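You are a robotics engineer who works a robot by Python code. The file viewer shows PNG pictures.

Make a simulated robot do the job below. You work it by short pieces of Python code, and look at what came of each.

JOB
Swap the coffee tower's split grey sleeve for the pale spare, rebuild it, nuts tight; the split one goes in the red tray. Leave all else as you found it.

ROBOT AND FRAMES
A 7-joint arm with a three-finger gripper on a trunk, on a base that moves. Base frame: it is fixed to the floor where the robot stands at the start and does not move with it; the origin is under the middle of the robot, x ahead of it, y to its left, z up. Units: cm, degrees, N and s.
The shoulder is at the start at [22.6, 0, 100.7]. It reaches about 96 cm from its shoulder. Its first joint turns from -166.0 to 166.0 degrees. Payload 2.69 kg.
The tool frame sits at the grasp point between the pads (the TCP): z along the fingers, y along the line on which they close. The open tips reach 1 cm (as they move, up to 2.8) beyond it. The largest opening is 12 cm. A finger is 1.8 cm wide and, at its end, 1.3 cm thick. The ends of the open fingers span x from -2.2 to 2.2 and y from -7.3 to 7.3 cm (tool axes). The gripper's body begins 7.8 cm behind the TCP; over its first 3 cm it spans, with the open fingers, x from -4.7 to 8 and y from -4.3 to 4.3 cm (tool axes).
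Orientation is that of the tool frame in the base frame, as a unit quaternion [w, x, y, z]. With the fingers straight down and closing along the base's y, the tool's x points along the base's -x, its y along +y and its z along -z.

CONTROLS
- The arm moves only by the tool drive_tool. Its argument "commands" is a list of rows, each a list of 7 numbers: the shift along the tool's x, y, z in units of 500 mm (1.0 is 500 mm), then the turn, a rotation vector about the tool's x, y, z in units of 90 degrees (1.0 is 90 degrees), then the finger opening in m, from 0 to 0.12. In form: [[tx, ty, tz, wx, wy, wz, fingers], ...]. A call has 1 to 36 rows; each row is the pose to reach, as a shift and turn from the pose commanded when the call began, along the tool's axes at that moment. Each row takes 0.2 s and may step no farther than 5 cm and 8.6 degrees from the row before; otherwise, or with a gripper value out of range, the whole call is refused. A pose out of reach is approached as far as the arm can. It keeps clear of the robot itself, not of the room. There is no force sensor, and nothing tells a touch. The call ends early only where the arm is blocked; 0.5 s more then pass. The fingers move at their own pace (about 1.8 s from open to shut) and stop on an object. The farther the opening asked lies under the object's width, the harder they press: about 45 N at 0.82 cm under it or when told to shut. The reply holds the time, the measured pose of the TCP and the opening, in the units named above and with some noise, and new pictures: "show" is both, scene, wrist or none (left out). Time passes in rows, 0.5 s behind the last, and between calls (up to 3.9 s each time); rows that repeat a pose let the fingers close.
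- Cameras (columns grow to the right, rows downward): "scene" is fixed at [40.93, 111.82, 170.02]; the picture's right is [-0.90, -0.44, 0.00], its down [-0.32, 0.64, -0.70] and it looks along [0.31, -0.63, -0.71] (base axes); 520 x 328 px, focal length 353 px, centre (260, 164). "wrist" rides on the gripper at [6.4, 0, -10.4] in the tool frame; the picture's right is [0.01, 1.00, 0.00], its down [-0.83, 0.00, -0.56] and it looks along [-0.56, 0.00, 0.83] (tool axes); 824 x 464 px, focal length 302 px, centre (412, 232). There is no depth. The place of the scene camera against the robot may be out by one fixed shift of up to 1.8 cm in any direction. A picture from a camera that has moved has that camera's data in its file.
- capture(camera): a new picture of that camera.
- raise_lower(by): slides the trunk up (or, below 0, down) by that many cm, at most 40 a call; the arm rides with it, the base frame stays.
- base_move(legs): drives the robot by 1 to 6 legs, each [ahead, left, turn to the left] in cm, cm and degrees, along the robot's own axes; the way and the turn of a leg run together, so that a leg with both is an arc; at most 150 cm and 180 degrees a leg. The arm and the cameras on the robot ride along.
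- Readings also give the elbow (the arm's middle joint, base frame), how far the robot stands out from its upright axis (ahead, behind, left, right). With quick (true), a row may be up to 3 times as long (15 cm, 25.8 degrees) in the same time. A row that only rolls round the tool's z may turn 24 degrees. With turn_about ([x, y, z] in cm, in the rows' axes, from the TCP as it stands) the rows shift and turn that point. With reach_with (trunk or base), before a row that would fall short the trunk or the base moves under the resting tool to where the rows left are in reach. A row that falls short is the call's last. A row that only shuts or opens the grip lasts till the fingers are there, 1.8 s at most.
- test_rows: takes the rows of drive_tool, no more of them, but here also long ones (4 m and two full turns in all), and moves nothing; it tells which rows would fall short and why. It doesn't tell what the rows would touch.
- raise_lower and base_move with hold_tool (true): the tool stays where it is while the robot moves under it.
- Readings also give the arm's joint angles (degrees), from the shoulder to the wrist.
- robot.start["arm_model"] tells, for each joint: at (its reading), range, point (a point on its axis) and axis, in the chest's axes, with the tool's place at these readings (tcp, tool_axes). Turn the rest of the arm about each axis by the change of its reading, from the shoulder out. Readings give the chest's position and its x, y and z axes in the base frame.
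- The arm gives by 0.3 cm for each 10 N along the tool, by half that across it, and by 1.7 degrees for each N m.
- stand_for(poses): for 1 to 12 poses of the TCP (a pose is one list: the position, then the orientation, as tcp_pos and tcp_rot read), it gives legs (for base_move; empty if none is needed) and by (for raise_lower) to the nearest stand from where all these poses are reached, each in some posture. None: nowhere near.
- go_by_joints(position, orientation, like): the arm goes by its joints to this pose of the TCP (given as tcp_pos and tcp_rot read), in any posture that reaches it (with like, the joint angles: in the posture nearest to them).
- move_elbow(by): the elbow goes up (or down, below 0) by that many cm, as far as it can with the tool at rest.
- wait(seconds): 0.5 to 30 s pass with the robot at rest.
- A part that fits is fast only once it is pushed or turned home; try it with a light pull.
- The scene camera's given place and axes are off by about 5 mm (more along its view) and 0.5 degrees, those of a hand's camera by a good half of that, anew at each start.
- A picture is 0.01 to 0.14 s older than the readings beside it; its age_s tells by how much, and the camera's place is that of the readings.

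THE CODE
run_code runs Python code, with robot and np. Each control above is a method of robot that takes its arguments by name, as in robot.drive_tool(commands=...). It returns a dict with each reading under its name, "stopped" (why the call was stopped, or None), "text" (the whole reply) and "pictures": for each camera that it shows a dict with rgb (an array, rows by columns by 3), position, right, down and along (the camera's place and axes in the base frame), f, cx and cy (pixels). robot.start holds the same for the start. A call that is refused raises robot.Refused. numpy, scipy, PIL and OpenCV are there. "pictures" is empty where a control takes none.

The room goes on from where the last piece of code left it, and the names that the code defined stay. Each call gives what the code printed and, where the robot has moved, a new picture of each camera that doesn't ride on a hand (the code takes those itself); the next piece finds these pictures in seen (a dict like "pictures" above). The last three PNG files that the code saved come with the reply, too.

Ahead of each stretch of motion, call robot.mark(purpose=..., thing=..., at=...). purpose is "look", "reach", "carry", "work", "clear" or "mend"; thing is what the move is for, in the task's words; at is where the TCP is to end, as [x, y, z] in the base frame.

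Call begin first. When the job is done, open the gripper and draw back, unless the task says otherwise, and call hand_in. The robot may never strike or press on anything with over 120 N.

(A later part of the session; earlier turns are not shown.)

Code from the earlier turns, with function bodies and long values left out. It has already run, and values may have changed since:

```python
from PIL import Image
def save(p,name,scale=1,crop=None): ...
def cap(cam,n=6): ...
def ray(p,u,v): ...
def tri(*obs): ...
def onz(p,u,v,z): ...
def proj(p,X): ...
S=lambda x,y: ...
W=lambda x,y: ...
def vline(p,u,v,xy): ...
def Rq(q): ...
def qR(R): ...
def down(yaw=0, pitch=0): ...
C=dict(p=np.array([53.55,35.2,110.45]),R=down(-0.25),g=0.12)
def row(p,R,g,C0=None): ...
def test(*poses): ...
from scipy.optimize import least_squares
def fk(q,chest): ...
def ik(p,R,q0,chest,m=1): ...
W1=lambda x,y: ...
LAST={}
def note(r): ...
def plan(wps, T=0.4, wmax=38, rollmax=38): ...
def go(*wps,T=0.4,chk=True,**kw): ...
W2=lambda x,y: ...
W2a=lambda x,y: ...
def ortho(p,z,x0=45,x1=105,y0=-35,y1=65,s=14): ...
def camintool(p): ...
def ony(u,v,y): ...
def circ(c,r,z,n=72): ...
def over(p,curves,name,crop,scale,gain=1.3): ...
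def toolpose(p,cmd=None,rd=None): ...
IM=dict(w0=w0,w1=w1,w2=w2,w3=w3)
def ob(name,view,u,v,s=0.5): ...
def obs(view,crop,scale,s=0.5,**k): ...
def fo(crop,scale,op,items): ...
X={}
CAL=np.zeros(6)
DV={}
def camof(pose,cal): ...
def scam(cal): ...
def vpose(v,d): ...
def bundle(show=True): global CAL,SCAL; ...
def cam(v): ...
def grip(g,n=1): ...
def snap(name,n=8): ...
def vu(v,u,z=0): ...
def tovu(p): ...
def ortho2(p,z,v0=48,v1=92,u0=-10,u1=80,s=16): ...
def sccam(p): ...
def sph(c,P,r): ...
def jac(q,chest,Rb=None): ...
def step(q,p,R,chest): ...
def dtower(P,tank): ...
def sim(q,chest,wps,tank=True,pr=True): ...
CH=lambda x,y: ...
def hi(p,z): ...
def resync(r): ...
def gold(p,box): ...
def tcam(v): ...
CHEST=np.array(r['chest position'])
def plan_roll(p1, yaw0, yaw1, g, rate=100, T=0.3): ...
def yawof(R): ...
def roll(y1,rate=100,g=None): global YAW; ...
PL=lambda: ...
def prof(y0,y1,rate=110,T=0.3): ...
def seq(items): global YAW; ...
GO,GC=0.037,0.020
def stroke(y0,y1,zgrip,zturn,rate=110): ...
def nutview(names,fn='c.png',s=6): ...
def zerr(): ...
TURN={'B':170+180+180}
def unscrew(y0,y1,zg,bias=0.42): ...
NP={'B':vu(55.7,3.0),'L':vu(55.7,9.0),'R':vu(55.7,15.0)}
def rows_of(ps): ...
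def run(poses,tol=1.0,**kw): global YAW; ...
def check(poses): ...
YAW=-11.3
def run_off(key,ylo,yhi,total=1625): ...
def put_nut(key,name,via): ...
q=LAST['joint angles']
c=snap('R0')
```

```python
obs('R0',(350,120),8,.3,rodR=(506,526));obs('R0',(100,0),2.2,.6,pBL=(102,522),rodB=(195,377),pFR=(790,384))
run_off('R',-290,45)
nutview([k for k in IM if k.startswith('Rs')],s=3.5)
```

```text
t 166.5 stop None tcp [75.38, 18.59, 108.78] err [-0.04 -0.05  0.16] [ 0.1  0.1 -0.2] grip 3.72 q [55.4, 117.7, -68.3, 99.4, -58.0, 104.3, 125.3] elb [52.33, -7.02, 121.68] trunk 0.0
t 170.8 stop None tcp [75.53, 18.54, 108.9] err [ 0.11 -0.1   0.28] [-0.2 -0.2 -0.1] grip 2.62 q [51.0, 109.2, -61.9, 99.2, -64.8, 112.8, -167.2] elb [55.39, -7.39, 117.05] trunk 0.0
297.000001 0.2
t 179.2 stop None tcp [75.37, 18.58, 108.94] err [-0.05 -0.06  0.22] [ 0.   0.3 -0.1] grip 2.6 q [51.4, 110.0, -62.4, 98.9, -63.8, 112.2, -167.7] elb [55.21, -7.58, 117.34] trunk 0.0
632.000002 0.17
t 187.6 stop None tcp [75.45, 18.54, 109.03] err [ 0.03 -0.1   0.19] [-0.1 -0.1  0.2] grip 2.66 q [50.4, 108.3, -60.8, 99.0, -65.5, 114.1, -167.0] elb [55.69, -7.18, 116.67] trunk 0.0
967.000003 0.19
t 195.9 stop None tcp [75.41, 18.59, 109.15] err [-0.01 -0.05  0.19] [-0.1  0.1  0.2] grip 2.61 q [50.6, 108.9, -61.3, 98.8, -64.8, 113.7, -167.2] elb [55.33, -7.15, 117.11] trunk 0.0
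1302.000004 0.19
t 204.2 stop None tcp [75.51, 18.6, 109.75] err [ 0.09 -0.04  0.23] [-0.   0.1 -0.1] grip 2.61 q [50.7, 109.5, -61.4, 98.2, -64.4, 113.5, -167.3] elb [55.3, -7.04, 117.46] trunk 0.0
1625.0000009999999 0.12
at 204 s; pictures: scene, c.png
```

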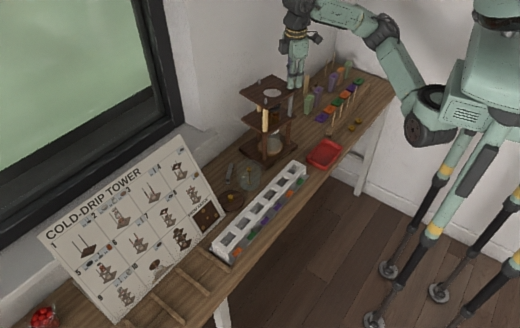

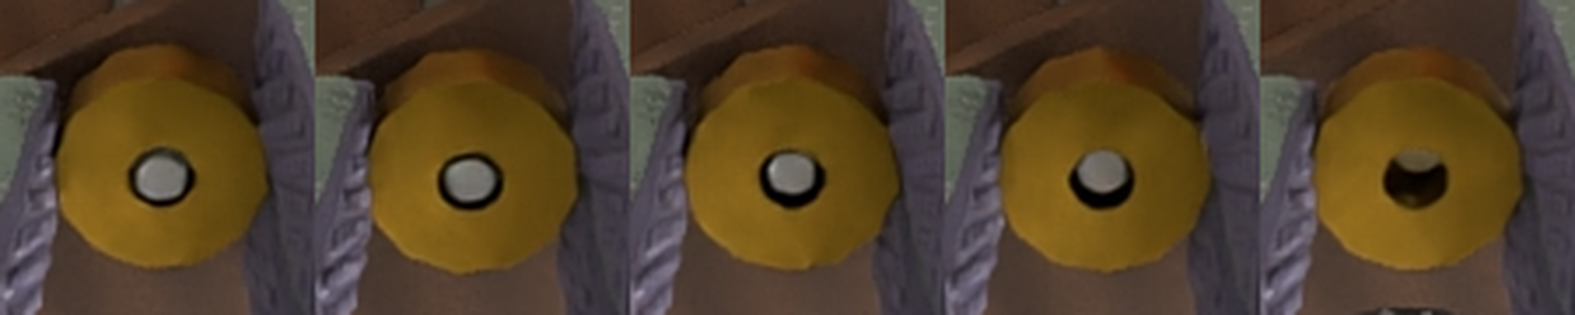

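```python
put_nut('R',"front right nut",[66,10,111.5])
bundle(False)
cen=(X['rodL']+X['rodR'])/2;TL=X['rodL']-X['rodR'];TL[2]=0;print('rod gap',np.linalg.norm(TL));TL/=np.linalg.norm(TL);TF=np.array([TL[1],-TL[0],0]);TYAW=np.degrees(np.arctan2(TF[1],TF[0]))
TC=(X['rodB']-6.0*TF)[:2];print(TYAW,TC,X['knob'])
def tw(a,b,z): return np.r_[TC,z]+a*TF+b*TL
for k in('rodL','rodR','rodB','pFL','pFR','pBL','pBR'): d=X[k]-np.r_[TC,0];print(k,round(d@TF,2),round(d@TL,2),round(d[2],2))
PG=tw(0,-5.13,0)
robot.mark(purpose='reach',thing="top shelf",at=list(hi(PG,107.5)))
go(dict(p=hi(NP['R'],85),v=8),dict(p=hi(NP['R'],97),R=down(-45),w=41,g=0.058),dict(p=[65,6,111.5],R=down(-125),w=41),dict(p=hi(PG,111.5),R=down(TYAW-175),w=41),dict(p=hi(PG,110),R=down(TYAW-180),v=5))
c=snap('P0');over(c,PL()+[circ(TC,2.9,105.55)],'a.png',(100,0,700,400),2.4)
over(cam('n3'),[circ(TC,2.9,105.55),circ(TC,2.9,104.65)],'b.png',(430,0,630,190),6)
```

```text
t 208.9 stop None tcp [54.27, -13.88, 82.41] err [0.04 0.02 0.26] [ 0.1 -0.   0. ] grip 2.61 q [117.8, 90.2, -86.7, 127.8, -87.8, 92.5, -159.1] elb [18.13, -16.43, 104.01] trunk 0.0
0.18
t 209.7 stop None tcp [54.26, -13.88, 82.42] err [0.03 0.02 0.27] [ 0.1 -0.   0. ] grip 4.23 q [117.8, 90.2, -86.7, 127.8, -87.8, 92.5, -159.1] elb [18.13, -16.43, 104.01] trunk 0.0
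  big purple w1 [-2.   0.3]
  big bFL sc [0.2 1.8]
  big mFL w5 [ 1.4 -0. ]
  big mFR w5 [-1.9 -0.1]
rod gap 12.001233083547506
-19.511663081708605 [80.27441201 23.27580349] [ 80.30712824  23.24510671 114.3496382 ]
rodL -3.02 6.01 107.1
rodR -3.02 -5.99 107.11
rodB 6.0 -0.0 107.09
pFL -4.94 7.48 105.52
pFR -4.98 -7.41 105.55
pBL 7.47 7.5 105.45
pBR 7.5 -7.51 105.42
t 215.8 stop None tcp [78.56, 18.29, 110.18] err [-0.   -0.15  0.18] [-0.2  0.  -0.1] grip 5.82 q [51.7, 120.3, -72.1, 91.1, -58.3, 105.0, 67.8] elb [53.32, -5.13, 122.69] trunk 0.0
at 216 s; pictures: scene, a.png, b.png
```

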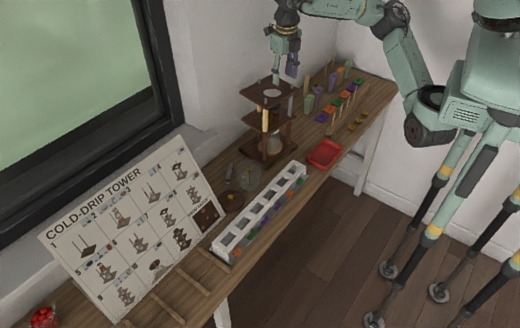

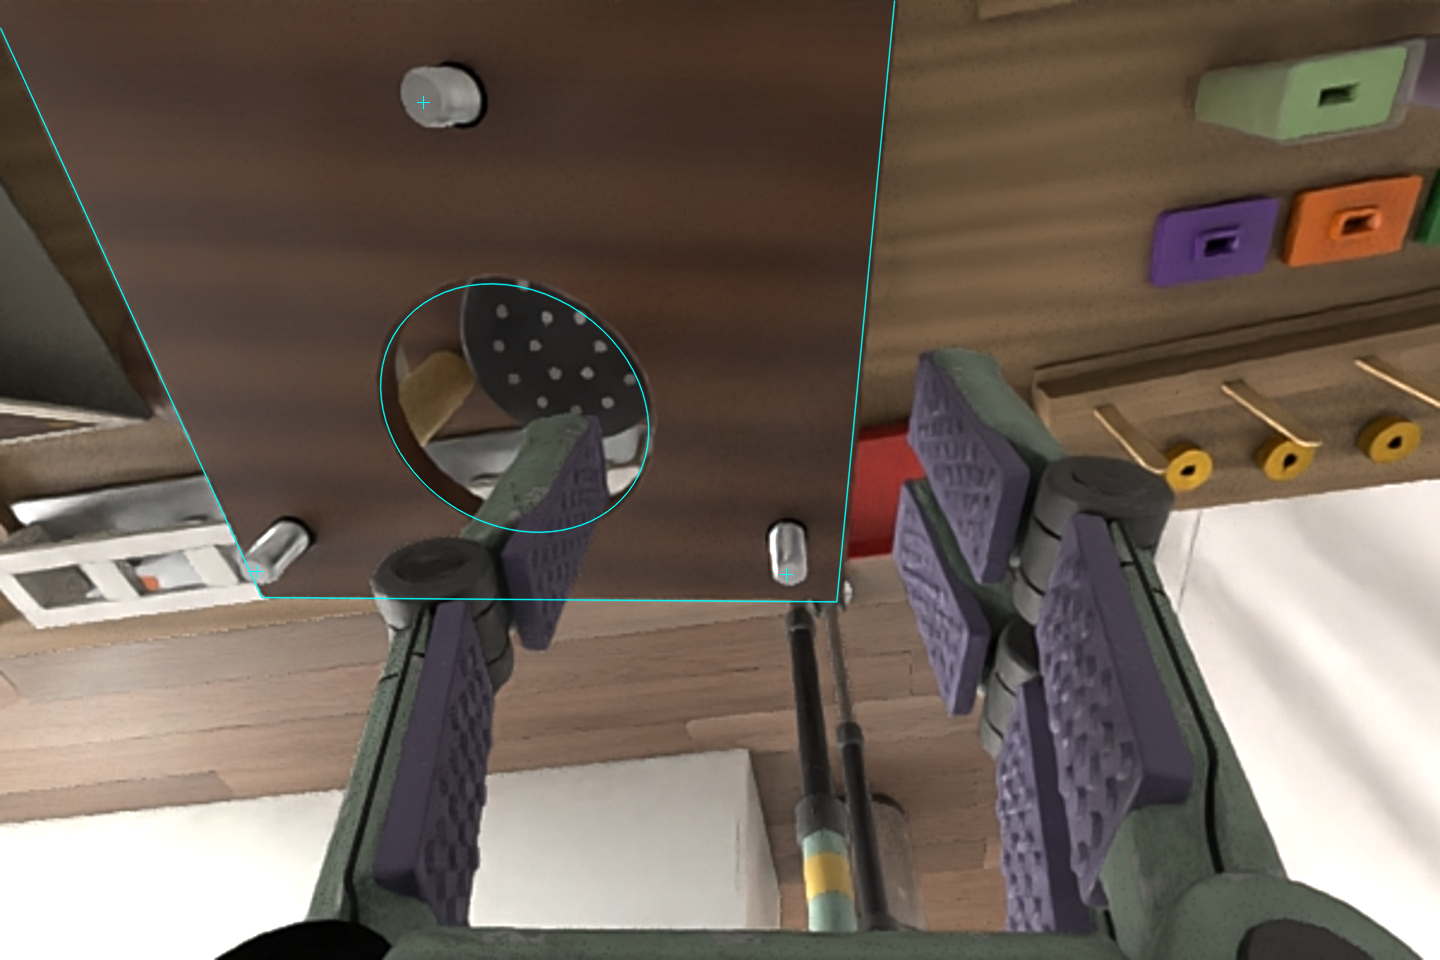

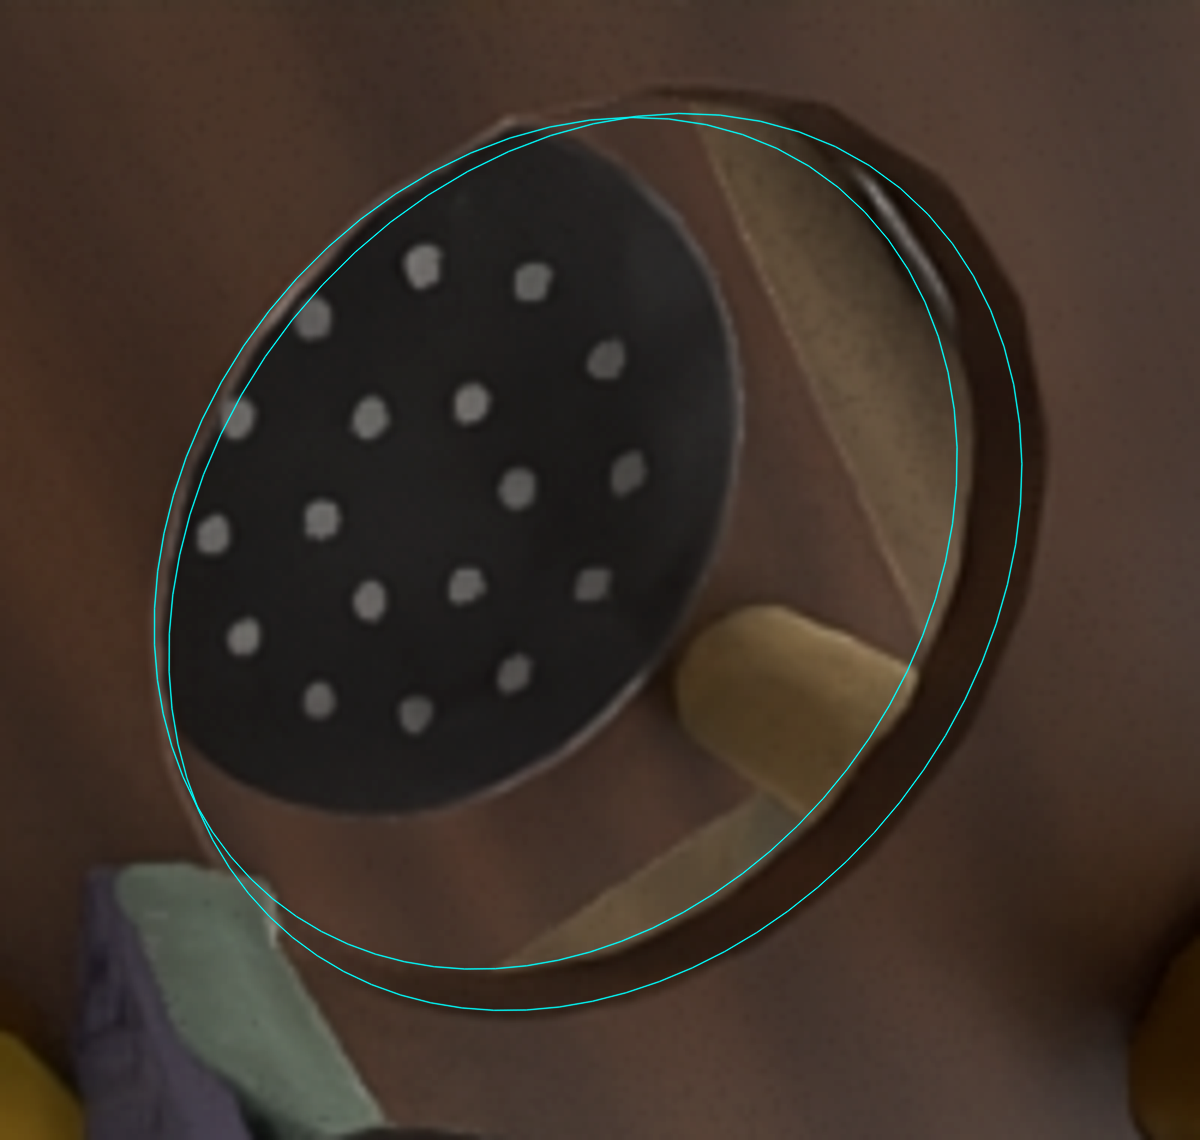

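```python
ROD={'L':tw(-3.02,6,107.1),'R':tw(-3.02,-6,107.1),'B':tw(6,0,107.1)}
def pnp(v,pts,sig=.4):
    def f(d):
        c=camof(vpose(v,d),CAL)
        return np.concatenate([d/[.1,.1,.08,.12,.12,.15]]+[(proj(c,P)-uv)/sig for P,uv in pts])
    s=least_squares(f,np.zeros(6));DV[v]=s.x;P,R=vpose(v,s.x)
    print(v,'actual-cmd',(P-C['p']).round(3),(R*C['R'].inv()).as_rotvec(degrees=True).round(2),'res',(s.fun[6:]*sig).round(1));return P,R
def mosaic(c,pts,fn,h=18,s=14,gain=1.4,curves=[]):
    ims=[];org=[]
    for P in pts:
        u,v=proj(c,P);x0,y0=int(round(u))-h,int(round(v))-h;org.append((x0,y0))
        over(c,[P]+curves,'_t.png',(x0,y0,x0+2*h,y0+2*h),s,gain);ims.append(np.array(Image.open('_t.png')))
    import os;os.remove('_t.png');Image.fromarray(np.hstack(ims)).save(fn)
    return lambda i,x,y:np.array([org[i][0]+(x-i*2*h*s)/s,org[i][1]+y/s])
M=mosaic(cam('P0'),[ROD[k] for k in 'BLR'],'a.png',curves=[circ(ROD[k],.4,107.1) for k in 'BLR']+[circ(ROD[k],.45,105.5) for k in 'BLR'])
```

```text
at 216 s; pictures: a.png
```

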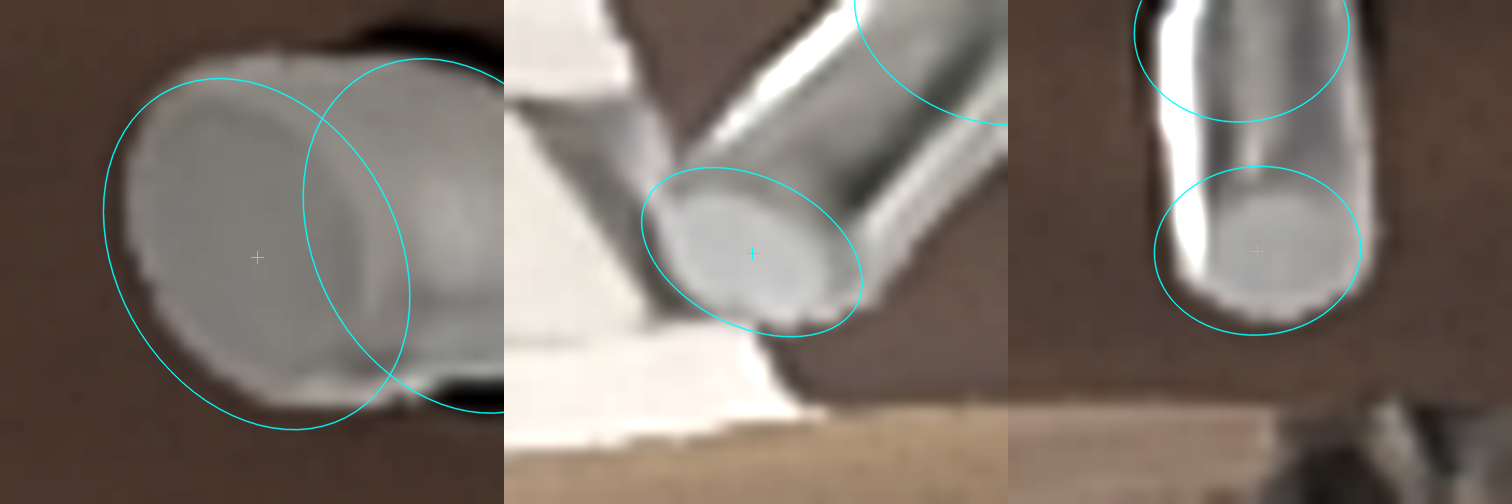

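```python
P,R=pnp('P0',[(ROD['B'],M(0,248,240)),(ROD['L'],M(1,745,258)),(ROD['R'],M(2,1280,255))])
BIAS=P-C['p']
PG=tw(0,-5.19,107.45)-BIAS;print(PG)
go(dict(p=PG,v=3))
grip(0.038)
c=snap('P1',12);over(c,[circ(ROD[k],.31,107.1) for k in 'BLR'],'a.png',(100,0,700,400),2.4)
```

```text
P0 actual-cmd [-0.015 -0.054  0.021] [-0.16  0.1  -0.14] res [ 0.3 -0.2  0.1  0.2 -0.5 -0. ]
[ 78.55562385  18.43825614 107.42920726]
t 217.3 stop None tcp [78.57, 18.44, 107.52] err [0.01 0.   0.09] [-0.2  0.  -0.1] grip 5.82 q [52.4, 118.6, -73.5, 94.4, -59.6, 102.5, 68.7] elb [53.48, -5.74, 121.66] trunk 0.0
t 218.4 stop None tcp [78.57, 18.42, 107.51] err [ 0.01 -0.02  0.08] [-0.1  0.  -0.1] grip 4.49 q [52.5, 118.5, -73.5, 94.4, -59.6, 102.5, 68.7] elb [53.48, -5.74, 121.66] trunk 0.0
at 218 s; pictures: scene, a.png
```

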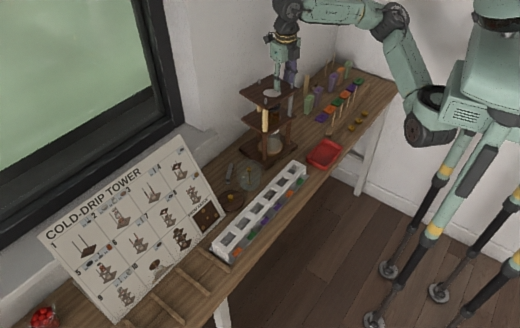

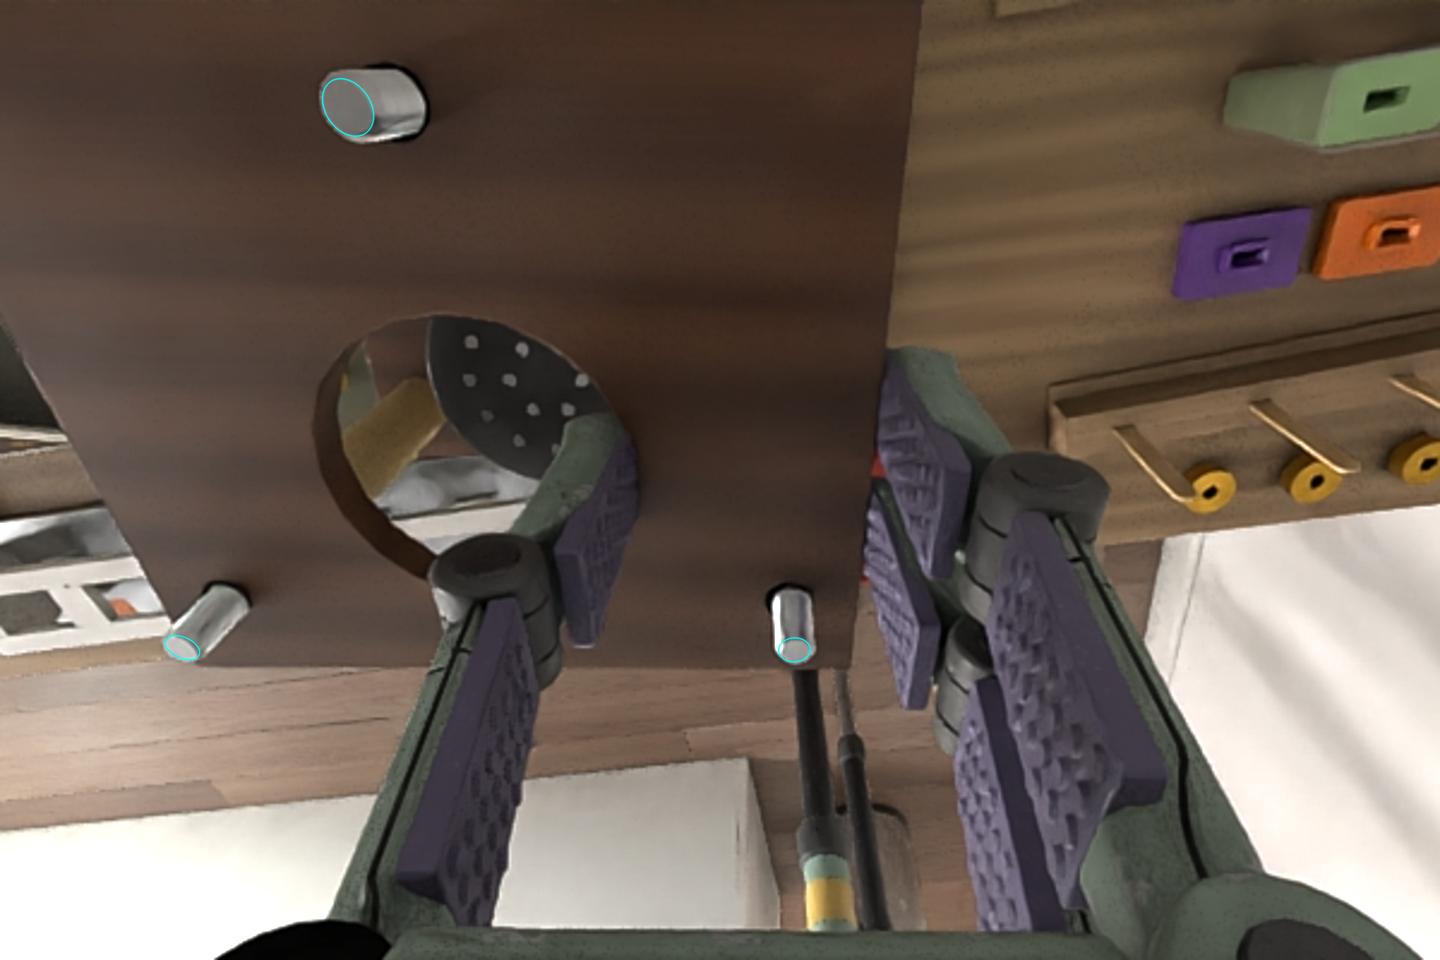

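```python
PLP=vu(66.6,22.35)
robot.mark(purpose='carry',thing="top shelf",at=list(hi(PLP,82.1)))
go(dict(p=PG+[0,0,1.6],v=2),tol=.6)
c=snap('P2',12);over(c,[circ(ROD[k],.31,107.1) for k in 'BLR'],'a.png',(100,0,700,400),2.4);print(zerr())
```

```text
t 219.9 stop None tcp [78.57, 18.32, 109.14] err [ 0.01 -0.12  0.11] [-0.3  0.2 -0.1] grip 4.49 q [52.0, 119.7, -72.7, 92.4, -58.7, 104.0, 68.1] elb [53.24, -5.15, 122.27] trunk 0.0
0.1261044229260051
at 220 s; pictures: scene, a.png
```

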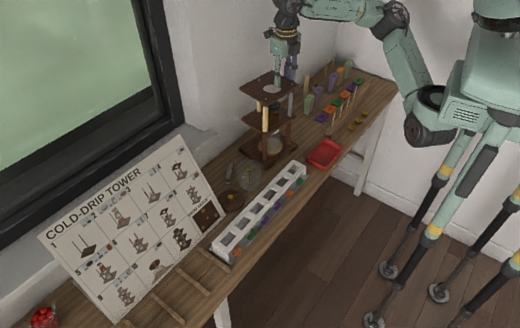

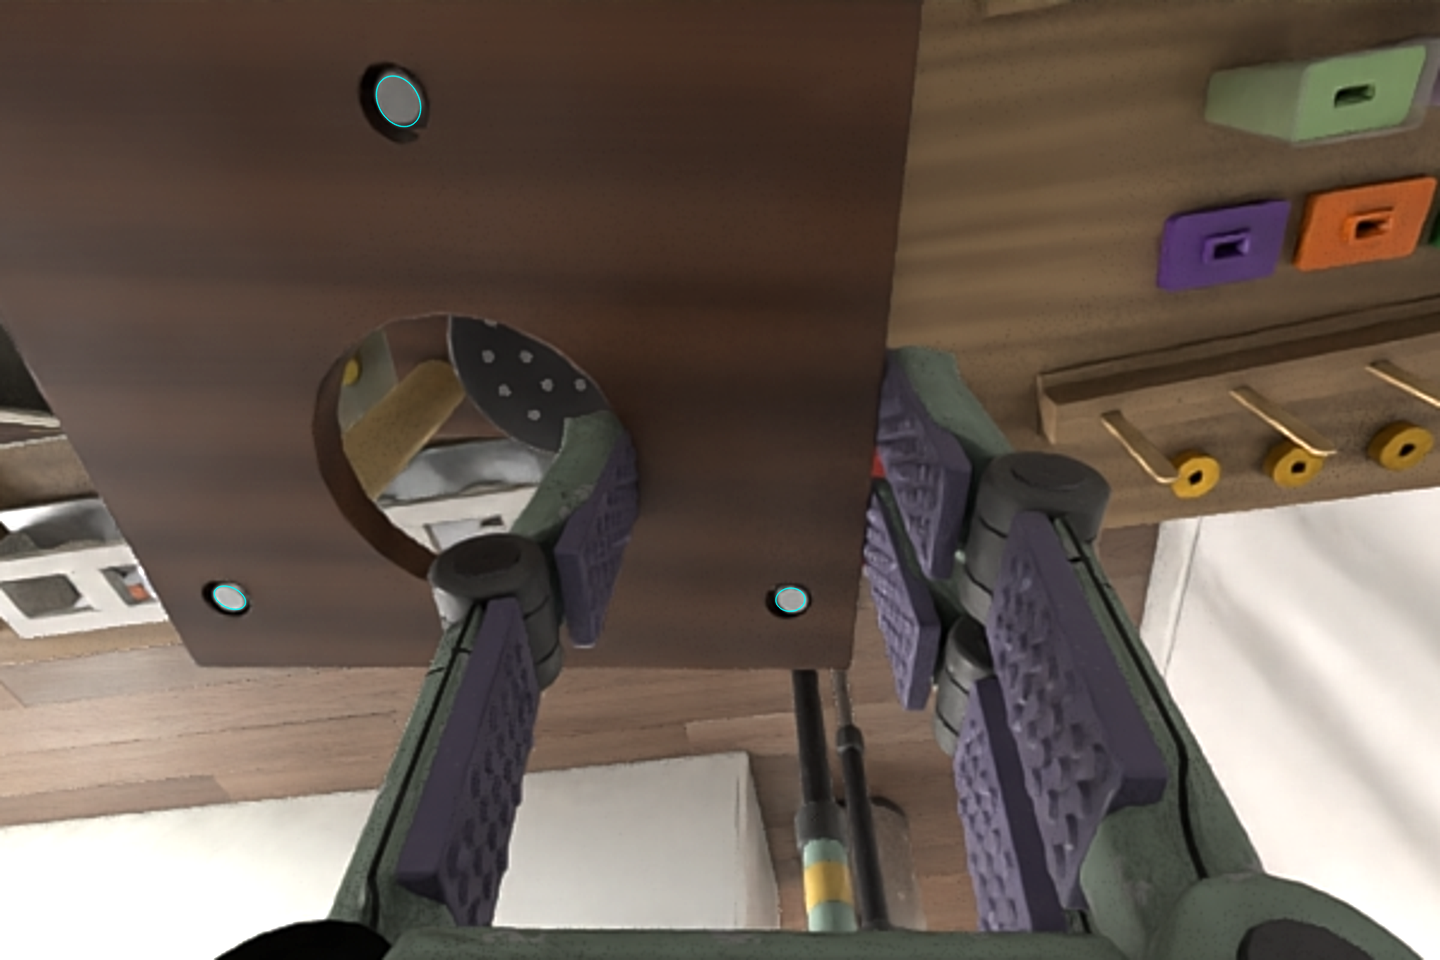

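```python
YPL=-281.3
def plate_outline(p,yaw,z):
    R=down(yaw);return np.array([hi(p,z)+R.apply([a,b,0]) for a,b in[(7.5,2.31),(7.5,-12.69),(-5,-12.69),(-5,2.31),(7.5,2.31)]])
print([tovu(a) for a in plate_outline(PLP,YPL,0)])
go(dict(p=PG+[0,0,3.2],v=2.5),dict(p=PG+[0,0,5.2],v=6),dict(p=hi(PLP,112.3),R=down(YPL),w=36),dict(p=hi(PLP,92),v=14),dict(p=hi(PLP,86),v=8))
c=snap('P3',10);over(c,[plate_outline(PLP,YPL,79.1)],'a.png',(0,0,824,464),1.8)
over(sccam(cap('scene',20)),[plate_outline(PLP,YPL,79.1)],'b.png',(230,60,370,190),8)
```

```text
[array([64.29, 14.85]), array([79.29, 14.85]), array([79.29, 27.35]), array([64.29, 27.35]), array([64.29, 14.85])]
t 226.2 stop None tcp [69.75, 8.8, 86.14] err [ 0.06 -0.07  0.14] [ 0.2 -0.   0.1] grip 4.49 q [75.8, 100.6, -85.3, 126.0, -78.6, 87.5, 151.1] elb [44.16, -16.7, 110.53] trunk 0.0
at 226 s; pictures: scene, a.png, b.png
```

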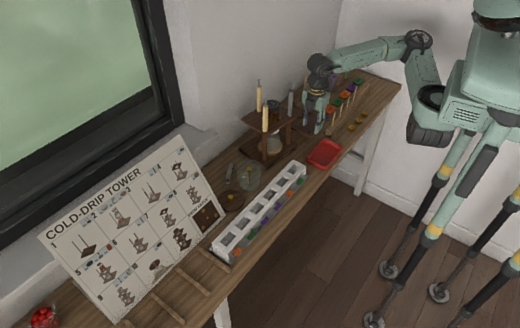

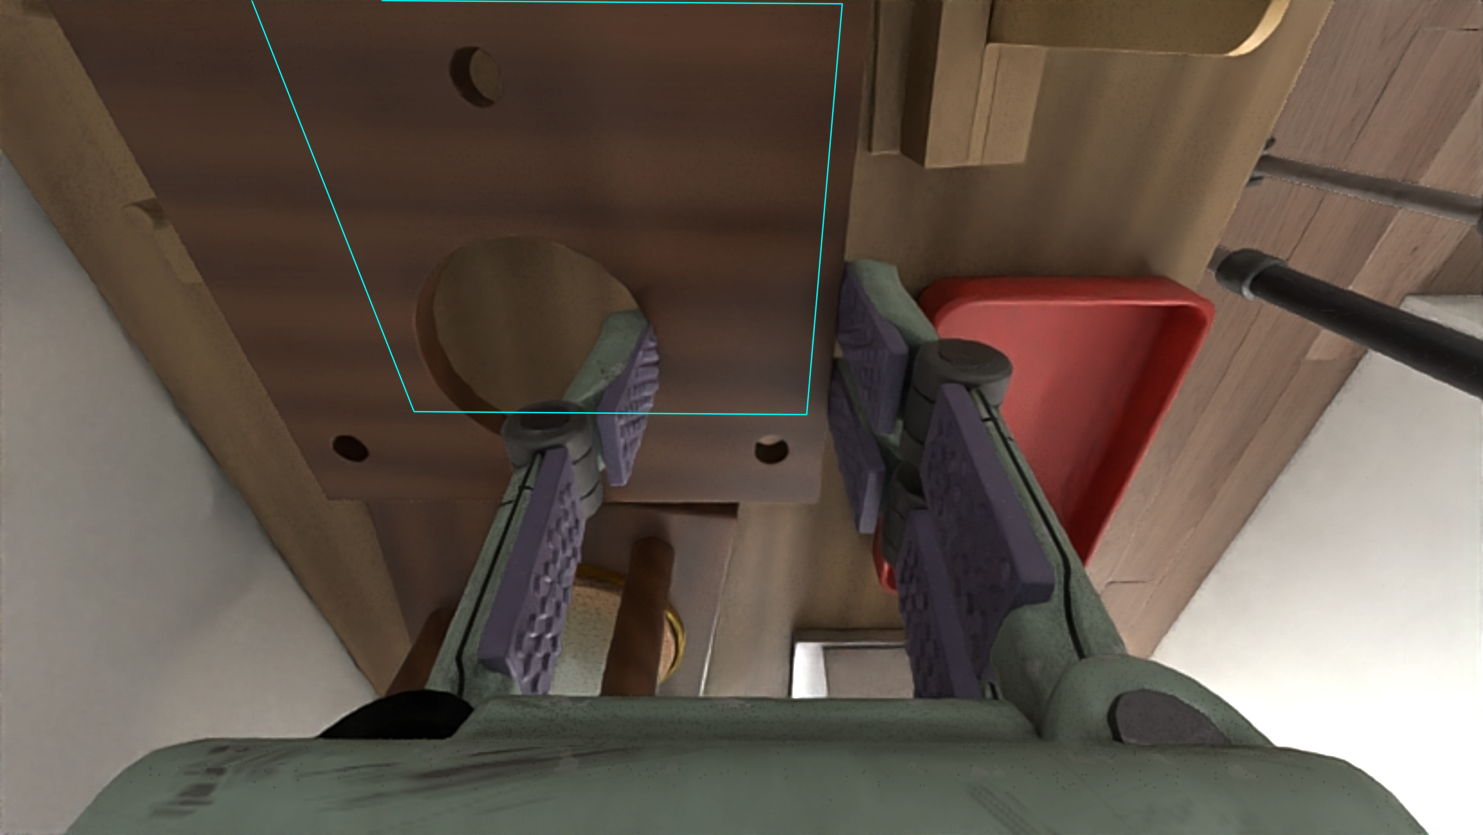

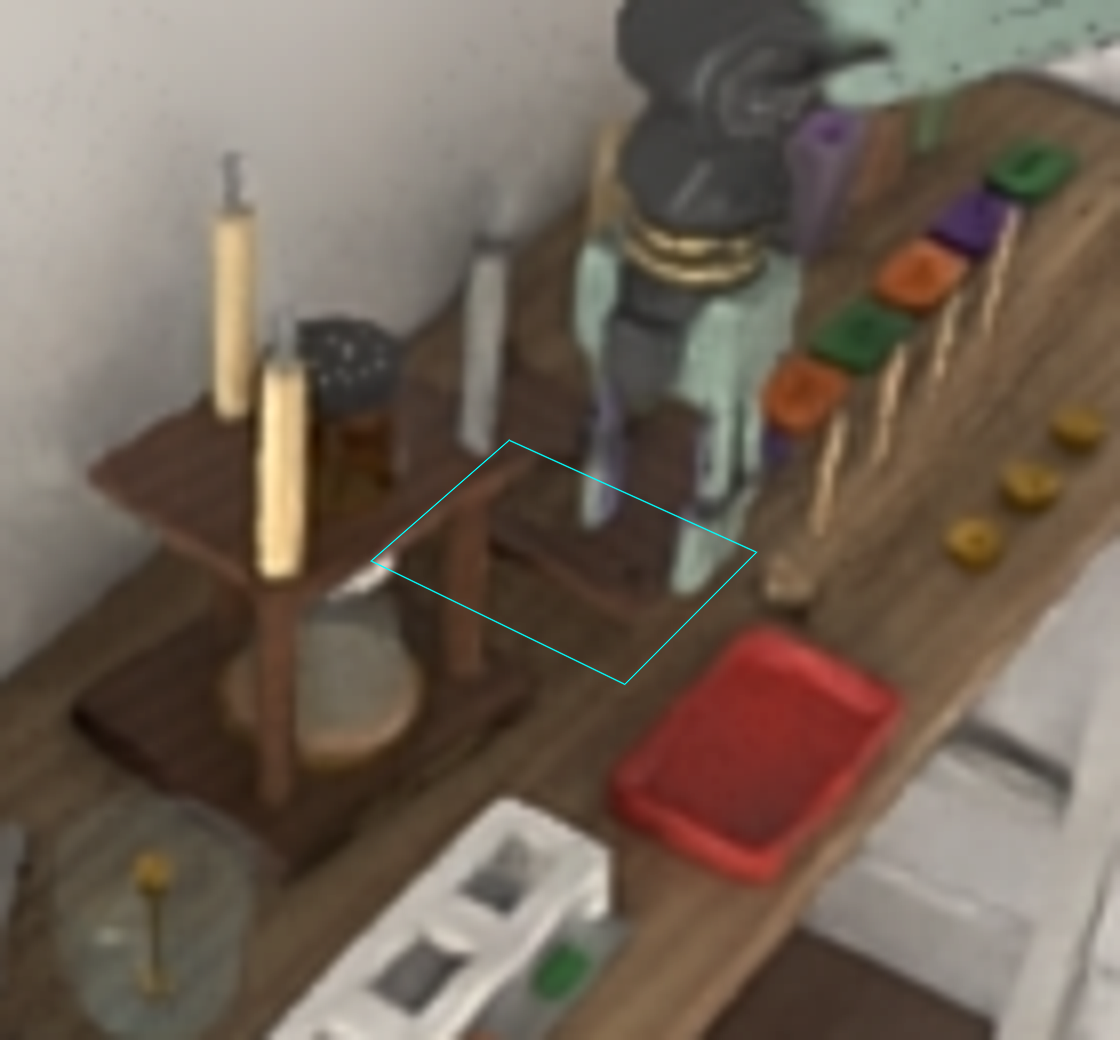

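```python
go(dict(p=hi(PLP,83),v=5),dict(p=hi(PLP,81.93),v=2))
c=snap('P4',10);print(zerr())
robot.mark(purpose='clear',thing="top shelf",at=list(hi(PLP,92)))
grip(0.056)
c=snap('P5',10);save(np.vstack([IM['P4']['rgb'][:330],IM['P5']['rgb'][:330]]),'a.png',1.8)
RS=down(-152,-65);DD=1.0
def tcp_for(pt,R): return np.array(pt)-R.apply([0,0,2.75-DD])
SG=tcp_for(hi(ROD['R'],102.0),RS)
RT=down(-293,21);print(RS.apply([0,0,1]).round(2),RT.apply([0,0,1]).round(2),(RT*RS.inv()).apply([0,0,-1]).round(2))
TG=tcp_for(vu(56.0,26.0,81.2),RT)
sim(LAST['joint angles'],CHEST,[(hi(PLP,92),down(YPL)),([66,10,102],down(-215,-25)),(SG-RS.apply([0,0,6]),RS),(SG,RS),(SG+[0,0,14],RS),(SG+[-8,-2,14],RS),(hi(TG,98),RT),(TG,RT),(hi(TG,98),RT),(hi(X['spare'],97),down(-281.3)),(hi(X['spare'],88),down(-281.3))],tank=False)
```

```text
t 228.0 stop None tcp [69.69, 8.96, 82.1] err [0.   0.09 0.17] [ 0.  -0.   0.1] grip 4.49 q [75.2, 98.2, -90.9, 126.7, -83.9, 84.4, 151.9] elb [44.19, -16.74, 108.75] trunk 0.0
0.11052626448042702
t 228.5 stop None tcp [69.68, 8.98, 82.09] err [-0.01  0.11  0.16] [0.1 0.1 0.2] grip 5.64 q [75.2, 98.2, -90.9, 126.7, -83.8, 84.4, 151.9] elb [44.39, -16.5, 108.91] trunk 0.0
[ 0.8   0.43 -0.42] [ 0.14  0.33 -0.93] [ 0.39  0.92 -0.07]
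    [69.7  8.9 92. ] q [ 77. 105. -78. 124. -71.  92. 150.] elb [ 43. -16. 113.] dist 9.2 wall 22.1 err 0.0
    [ 66.  10. 102.] q [ 80. 108. -56. 138. -78. 101.  97.] elb [ 41. -15. 117.] dist 12.8 wall 35.0 err 0.0
    [ 69.2  15.3 105.3] q [ 83.  62. -44. 148. -96.  80.  23.] elb [ 39. -15.  89.] dist 22.9 wall 38.6 err 2.3
    [ 74.   17.9 102.7] q [  76.   57.  -52.  148. -112.   80.   25.] elb [ 43. -13.  86.] dist 21.0 wall 35.7 err 1.54
    [ 74.   17.9 116.7] q [ 67.  79. -34. 135. -96.  84.  34.] elb [ 48. -15. 100.] dist 21.6 wall 36.1 err 0.0
    [ 66.   15.9 116.7] q [ 74.  77. -24. 143. -84.  88.  36.] elb [ 43. -17.  99.] dist 29.0 wall 42.8 err 0.0
    [59.8 13.9 98. ] q [ 90.  89. -56. 140. -59.  91. 169.] elb [ 35. -19. 105.] dist 23.9 wall 34.5 err 0.03
    [59.8 13.9 82.8] q [ 97.  77. -83. 148. -85.  85. 163.] elb [ 31. -18.  96.] dist 20.1 wall 34.4 err 0.14
    [59.8 13.9 98. ] q [ 90.  89. -56. 140. -59.  92. 169.] elb [ 35. -19. 105.] dist 20.2 wall 34.5 err 0.03
    [ 81.3 -15.3  97. ] q [ 71.  98. -74.  75. -86. 108. 107.] elb [ 47. -15. 109.] dist 23.5 wall 6.0 err 0.0
    [ 81.3 -15.3  88. ] q [ 73.  90. -79.  81. -91. 101. 109.] elb [ 46. -16. 105.] dist 29.6 wall 6.0 err 0.0
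at 229 s; pictures: scene, a.png
```

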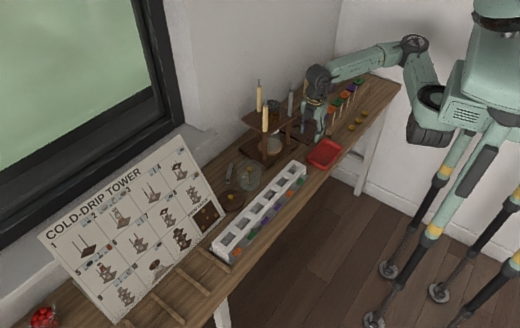

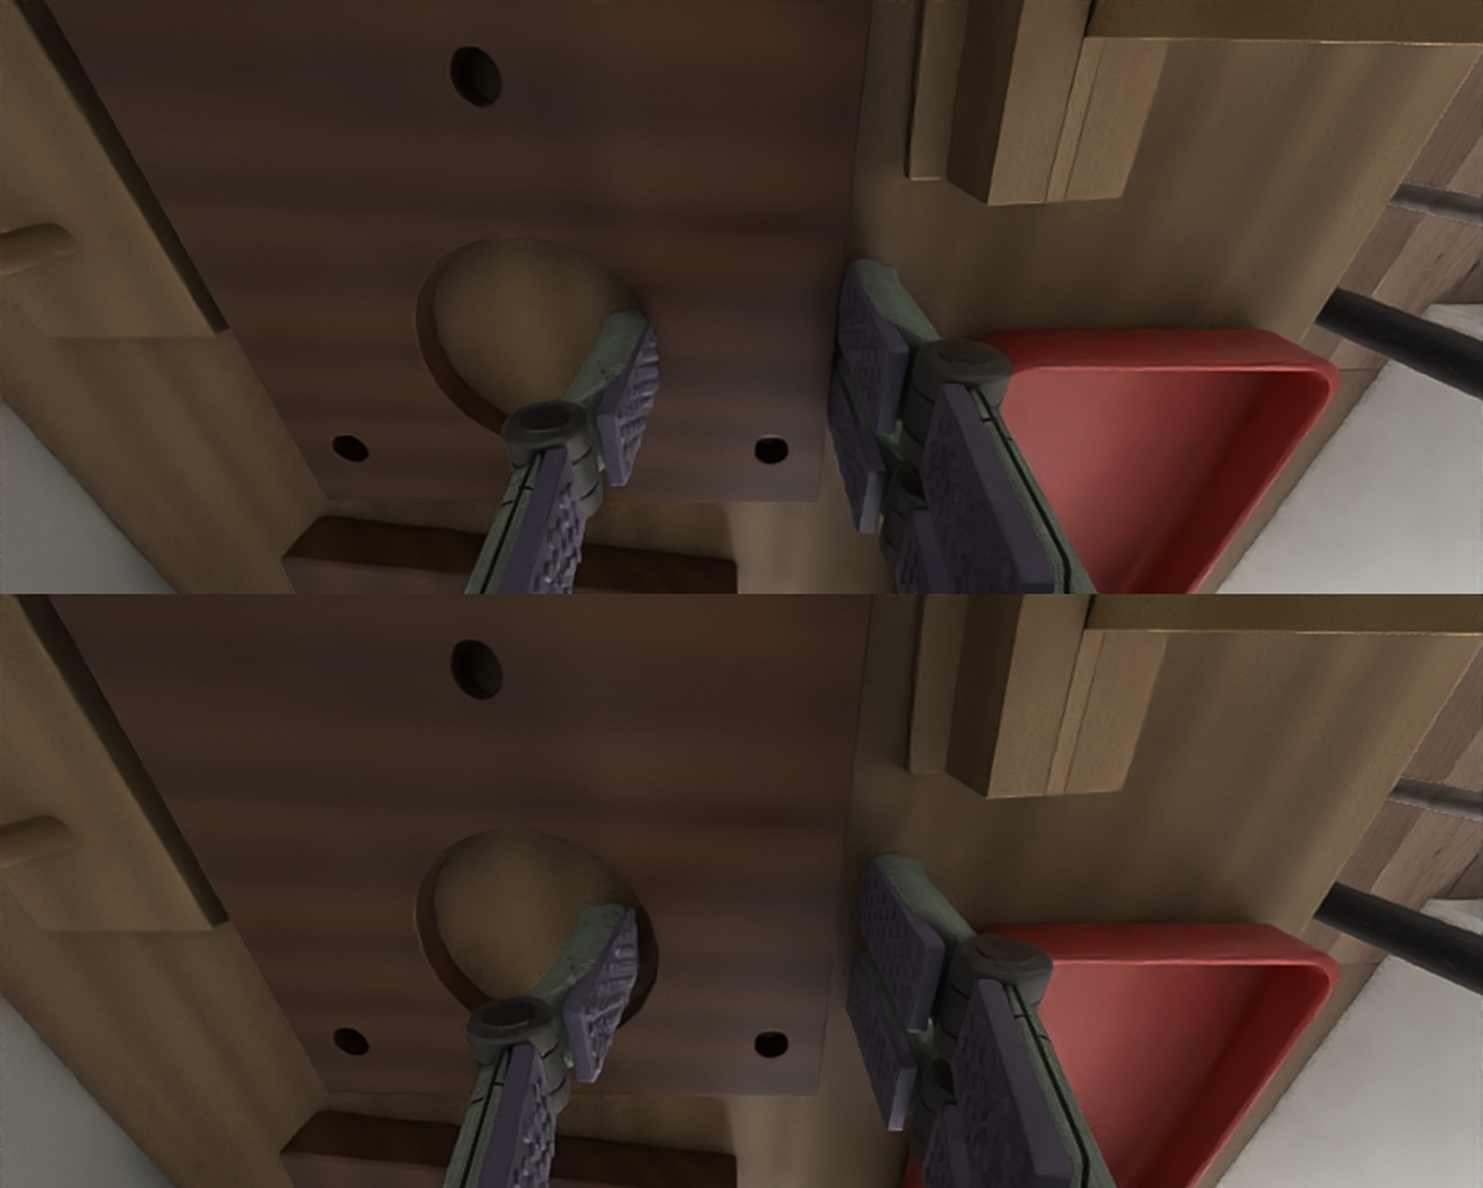

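```python
for ys in (-285,-292):
    RS=down(ys,60);SG=tcp_for(hi(ROD['R'],102.0),RS);RT=down(-281.3,-24)
    print(ys,RS.apply([0,0,1]).round(2),RT.apply([0,0,1]).round(2),(RT*RS.inv()).apply([0,0,-1]).round(2))
    TG=tcp_for(vu(56.7,30.8,81.4),RT)
    W_=[(hi(PLP,90),down(YPL)),(vu(68,24,100),down(ys,35)),(SG-RS.apply([0,0,5]),RS),(SG,RS),(SG+[0,0,14.5],RS),(vu(62,30,116),down(ys,45)),(hi(TG,96),RT),(TG,RT),(hi(TG,98),down(-281.3,-10)),(hi(X['spare'],97),down(-281.3)),(hi(X['spare'],88),down(-281.3))]
    sim(LAST['joint angles'],CHEST,W_,tank=False)
    print(robot.test_rows(commands=rows_of([(p,R,.04) for p,R in W_]))['text'])
```

```text
-285 [ 0.22  0.84 -0.5 ] [-0.08 -0.4  -0.91] [-0.19 -0.98 -0.1 ]
    [69.7  8.9 90. ] q [ 77. 103. -81. 125. -74.  90. 150.] elb [ 43. -16. 113.] dist 9.3 wall 22.1 err 0.0
    [ 71.4  10.2 100. ] q [ 85.  90. -65. 117. -56.  84. 142.] elb [ 38. -18. 105.] dist 14.0 wall 21.6 err 0.0
    [ 73.9  13.  105.4] q [ 83.  79. -61. 113. -48.  76. 139.] elb [ 40. -18.  99.] dist 25.1 wall 20.1 err 0.0
    [ 75.   17.2 102.9] q [ 80.  78. -64. 117. -52.  70. 142.] elb [ 41. -17.  98.] dist 21.6 wall 19.8 err 0.0
    [ 75.   17.2 117.4] q [ 74.  92. -52. 105. -42.  76. 148.] elb [ 45. -17. 107.] dist 22.3 wall 19.8 err 0.0
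    [ 66.7  17.3 116. ] q [ 82.  99. -47. 115. -39.  83. 155.] elb [ 40. -17. 112.] dist 30.3 wall 27.8 err 0.0
    [61.8 19.8 96. ] q [ 56. 124. -79. 130. -58.  99. 172.] elb [ 51.  -5. 125.] dist 15.5 wall 30.9 err 1.69
    [61.8 19.8 83. ] q [  47.  124. -104.  132.  -68.   80.  172.] elb [ 55.  -2. 123.] dist 9.3 wall 29.0 err 3.6
    [61.8 19.8 98. ] q [ 67. 124. -70. 132. -54.  91. 170.] elb [ 47.  -8. 125.] dist 9.8 wall 32.0 err 3.04
    [ 81.3 -15.3  97. ] q [ 73. 106. -84.  75. -76.  99. 106.] elb [ 46. -15. 114.] dist 15.4 wall 6.0 err 0.0
    [ 81.3 -15.3  88. ] q [ 74.  99. -89.  81. -81.  92. 108.] elb [ 45. -16. 110.] dist 29.6 wall 6.0 err 0.0
would fall short: row 7, 8, 9 (row 7: joint 2, 7 at its end (1 is at the shoulder); short by 2.3 cm and 8.0 degrees; another posture of the arm reaches the last pose; with reach_with the robot looks for a place from which the rows are in reach)
-292 [ 0.32  0.8  -0.5 ] [-0.08 -0.4  -0.91] [-0.19 -0.98 -0.1 ]
    [69.7  8.9 90. ] q [ 77. 103. -81. 125. -74.  90. 150.] elb [ 43. -16. 113.] dist 9.3 wall 22.1 err 0.0
    [ 71.4  10.2 100. ] q [ 87.  91. -65. 120. -58.  81. 149.] elb [ 37. -19. 106.] dist 13.7 wall 23.2 err 0.0
    [ 73.2  13.2 105.4] q [ 86.  79. -60. 119. -52.  71. 147.] elb [ 37. -18.  98.] dist 25.2 wall 23.3 err 0.0
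    [ 74.9  17.2 102.9] q [ 83.  78. -65. 122. -57.  65. 149.] elb [ 40. -18.  98.] dist 21.7 wall 22.4 err 0.0
    [ 74.9  17.2 117.4] q [ 77.  92. -51. 110. -46.  71. 156.] elb [ 43. -17. 107.] dist 22.3 wall 22.4 err 0.0
    [ 66.7  17.3 116. ] q [ 84.  99. -46. 118. -42.  80. 162.] elb [ 38. -18. 112.] dist 30.4 wall 29.8 err 0.0
    [61.8 19.8 96. ] q [ 56. 124. -79. 130. -58.  99. 172.] elb [ 51.  -5. 125.] dist 15.5 wall 30.9 err 1.69
    [61.8 19.8 83. ] q [  47.  124. -104.  132.  -68.   80.  172.] elb [ 55.  -2. 123.] dist 9.3 wall 29.0 err 3.6
    [61.8 19.8 98. ] q [ 67. 124. -70. 132. -54.  91. 170.] elb [ 47.  -8. 125.] dist 9.8 wall 32.0 err 3.04
    [ 81.3 -15.3  97. ] q [ 73. 106. -84.  75. -76.  99. 106.] elb [ 46. -15. 114.] dist 15.4 wall 6.0 err 0.0
    [ 81.3 -15.3  88. ] q [ 74.  99. -89.  81. -81.  92. 108.] elb [ 45. -16. 110.] dist 29.6 wall 6.0 err 0.0
would fall short: row 7, 8, 9 (row 7: joint 2, 7 at its end (1 is at the shoulder); short by 2.7 cm and 9.0 degrees; another posture of the arm reaches the last pose; with reach_with the robot looks for a place from which the rows are in reach)
at 229 s; pictures: scene
```

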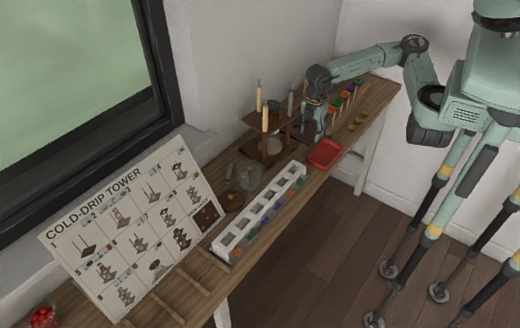

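```python
RS=down(-108,-60);SG=tcp_for(hi(ROD['R'],102.0),RS);RT=down(-101.3,24)
print(RS.apply([0,0,1]).round(2),RT.apply([0,0,1]).round(2),(RT*RS.inv()).apply([0,0,-1]).round(2))
TG=tcp_for(vu(56.7,30.8,81.4),RT)
W_=[(hi(PLP,85),down(YPL)),(vu(66,20,95),down(-250)),(vu(66,20,102),down(-175,-25)),(SG-RS.apply([0,0,6]),RS),(SG,RS),(SG+[0,0,14.5],RS),(vu(62,30,116),down(-106,-45)),(hi(TG,96),RT),(TG,RT),(hi(TG,98),down(-101.3,10)),(hi(X['spare'],97),down(-101.3)),(hi(X['spare'],88),down(-101.3))]
sim(LAST['joint angles'],CHEST,W_,tank=False)
t=robot.test_rows(commands=rows_of([(p,R,.04) for p,R in W_]))['text'];print(t)
if 'every row' in t:
    robot.mark(purpose='reach',thing="split grey sleeve",at=list(SG))
    go(dict(p=W_[0][0],v=7),dict(p=W_[1][0],R=W_[1][1],w=41,g=0.04),dict(p=W_[2][0],R=W_[2][1],w=41),dict(p=W_[3][0],R=W_[3][1],w=41))
    c=snap('S0');over(c,[circ(ROD['R'],.85,z) for z in(94.5,104.5)]+[ROD[k] for k in ROD],'a.png',(0,0,824,464),1.8)
```

```text
[ 0.27  0.82 -0.5 ] [-0.08 -0.4  -0.91] [-0.19 -0.98 -0.1 ]
    [69.7  8.9 85. ] q [ 76. 100. -87. 126. -80.  86. 151.] elb [ 44. -16. 110.] dist 9.4 wall 22.1 err 0.0
    [68.6  6.7 95. ] q [ 80. 103. -73. 123. -70.  97. 116.] elb [ 42. -17. 113.] dist 10.4 wall 22.7 err 0.0
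    [ 68.6   6.7 102. ] q [ 86.  93. -54. 133. -80.  96.  44.] elb [ 37. -18. 107.] dist 16.7 wall 32.2 err 0.0
    [ 73.3  12.2 105.9] q [ 73.  65. -45. 115. -62.  90. -28.] elb [ 44. -14.  91.] dist 25.3 wall 21.6 err 0.0
    [ 75.   17.2 102.9] q [ 70.  62. -49. 119. -68.  84. -26.] elb [ 46. -13.  89.] dist 21.7 wall 20.9 err 0.0
    [ 75.   17.2 117.4] q [ 64.  81. -38. 107. -58.  86. -18.] elb [ 50. -14. 101.] dist 22.4 wall 20.9 err 0.0
    [ 66.7  17.3 116. ] q [ 69.  87. -36. 115. -51.  95. -12.] elb [ 47. -16. 105.] dist 29.4 wall 28.1 err 0.0
    [61.8 19.8 96. ] q [ 50. 112. -75. 131. -62. 110.   4.] elb [ 56.  -6. 118.] dist 15.5 wall 32.0 err 0.0
    [61.8 19.8 83. ] q [ 47. 104. -94. 136. -79. 101.   9.] elb [ 59.  -6. 112.] dist 10.8 wall 29.9 err 0.0
    [61.8 19.8 98. ] q [ 59. 108. -65. 132. -60. 106.  -1.] elb [ 52. -10. 116.] dist 11.1 wall 32.0 err 0.0
    [ 81.3 -15.3  97. ] q [ 71.  96. -72.  75. -88. 109. -73.] elb [ 47. -15. 109.] dist 15.4 wall 6.0 err 0.0
    [ 81.3 -15.3  88. ] q [ 73.  89. -77.  81. -93. 103. -71.] elb [ 46. -16. 104.] dist 29.6 wall 6.0 err 0.0
every row is in reach
t 234.4 stop None tcp [73.34, 12.41, 106.05] err [-0.01  0.16  0.17] [ 0.2 -0.1  0.1] grip 4.07 q [74.4, 66.1, -46.8, 114.9, -60.6, 87.6, -28.8] elb [43.51, -15.01, 91.81] trunk 0.0
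at 234 s; pictures: scene, a.png
```

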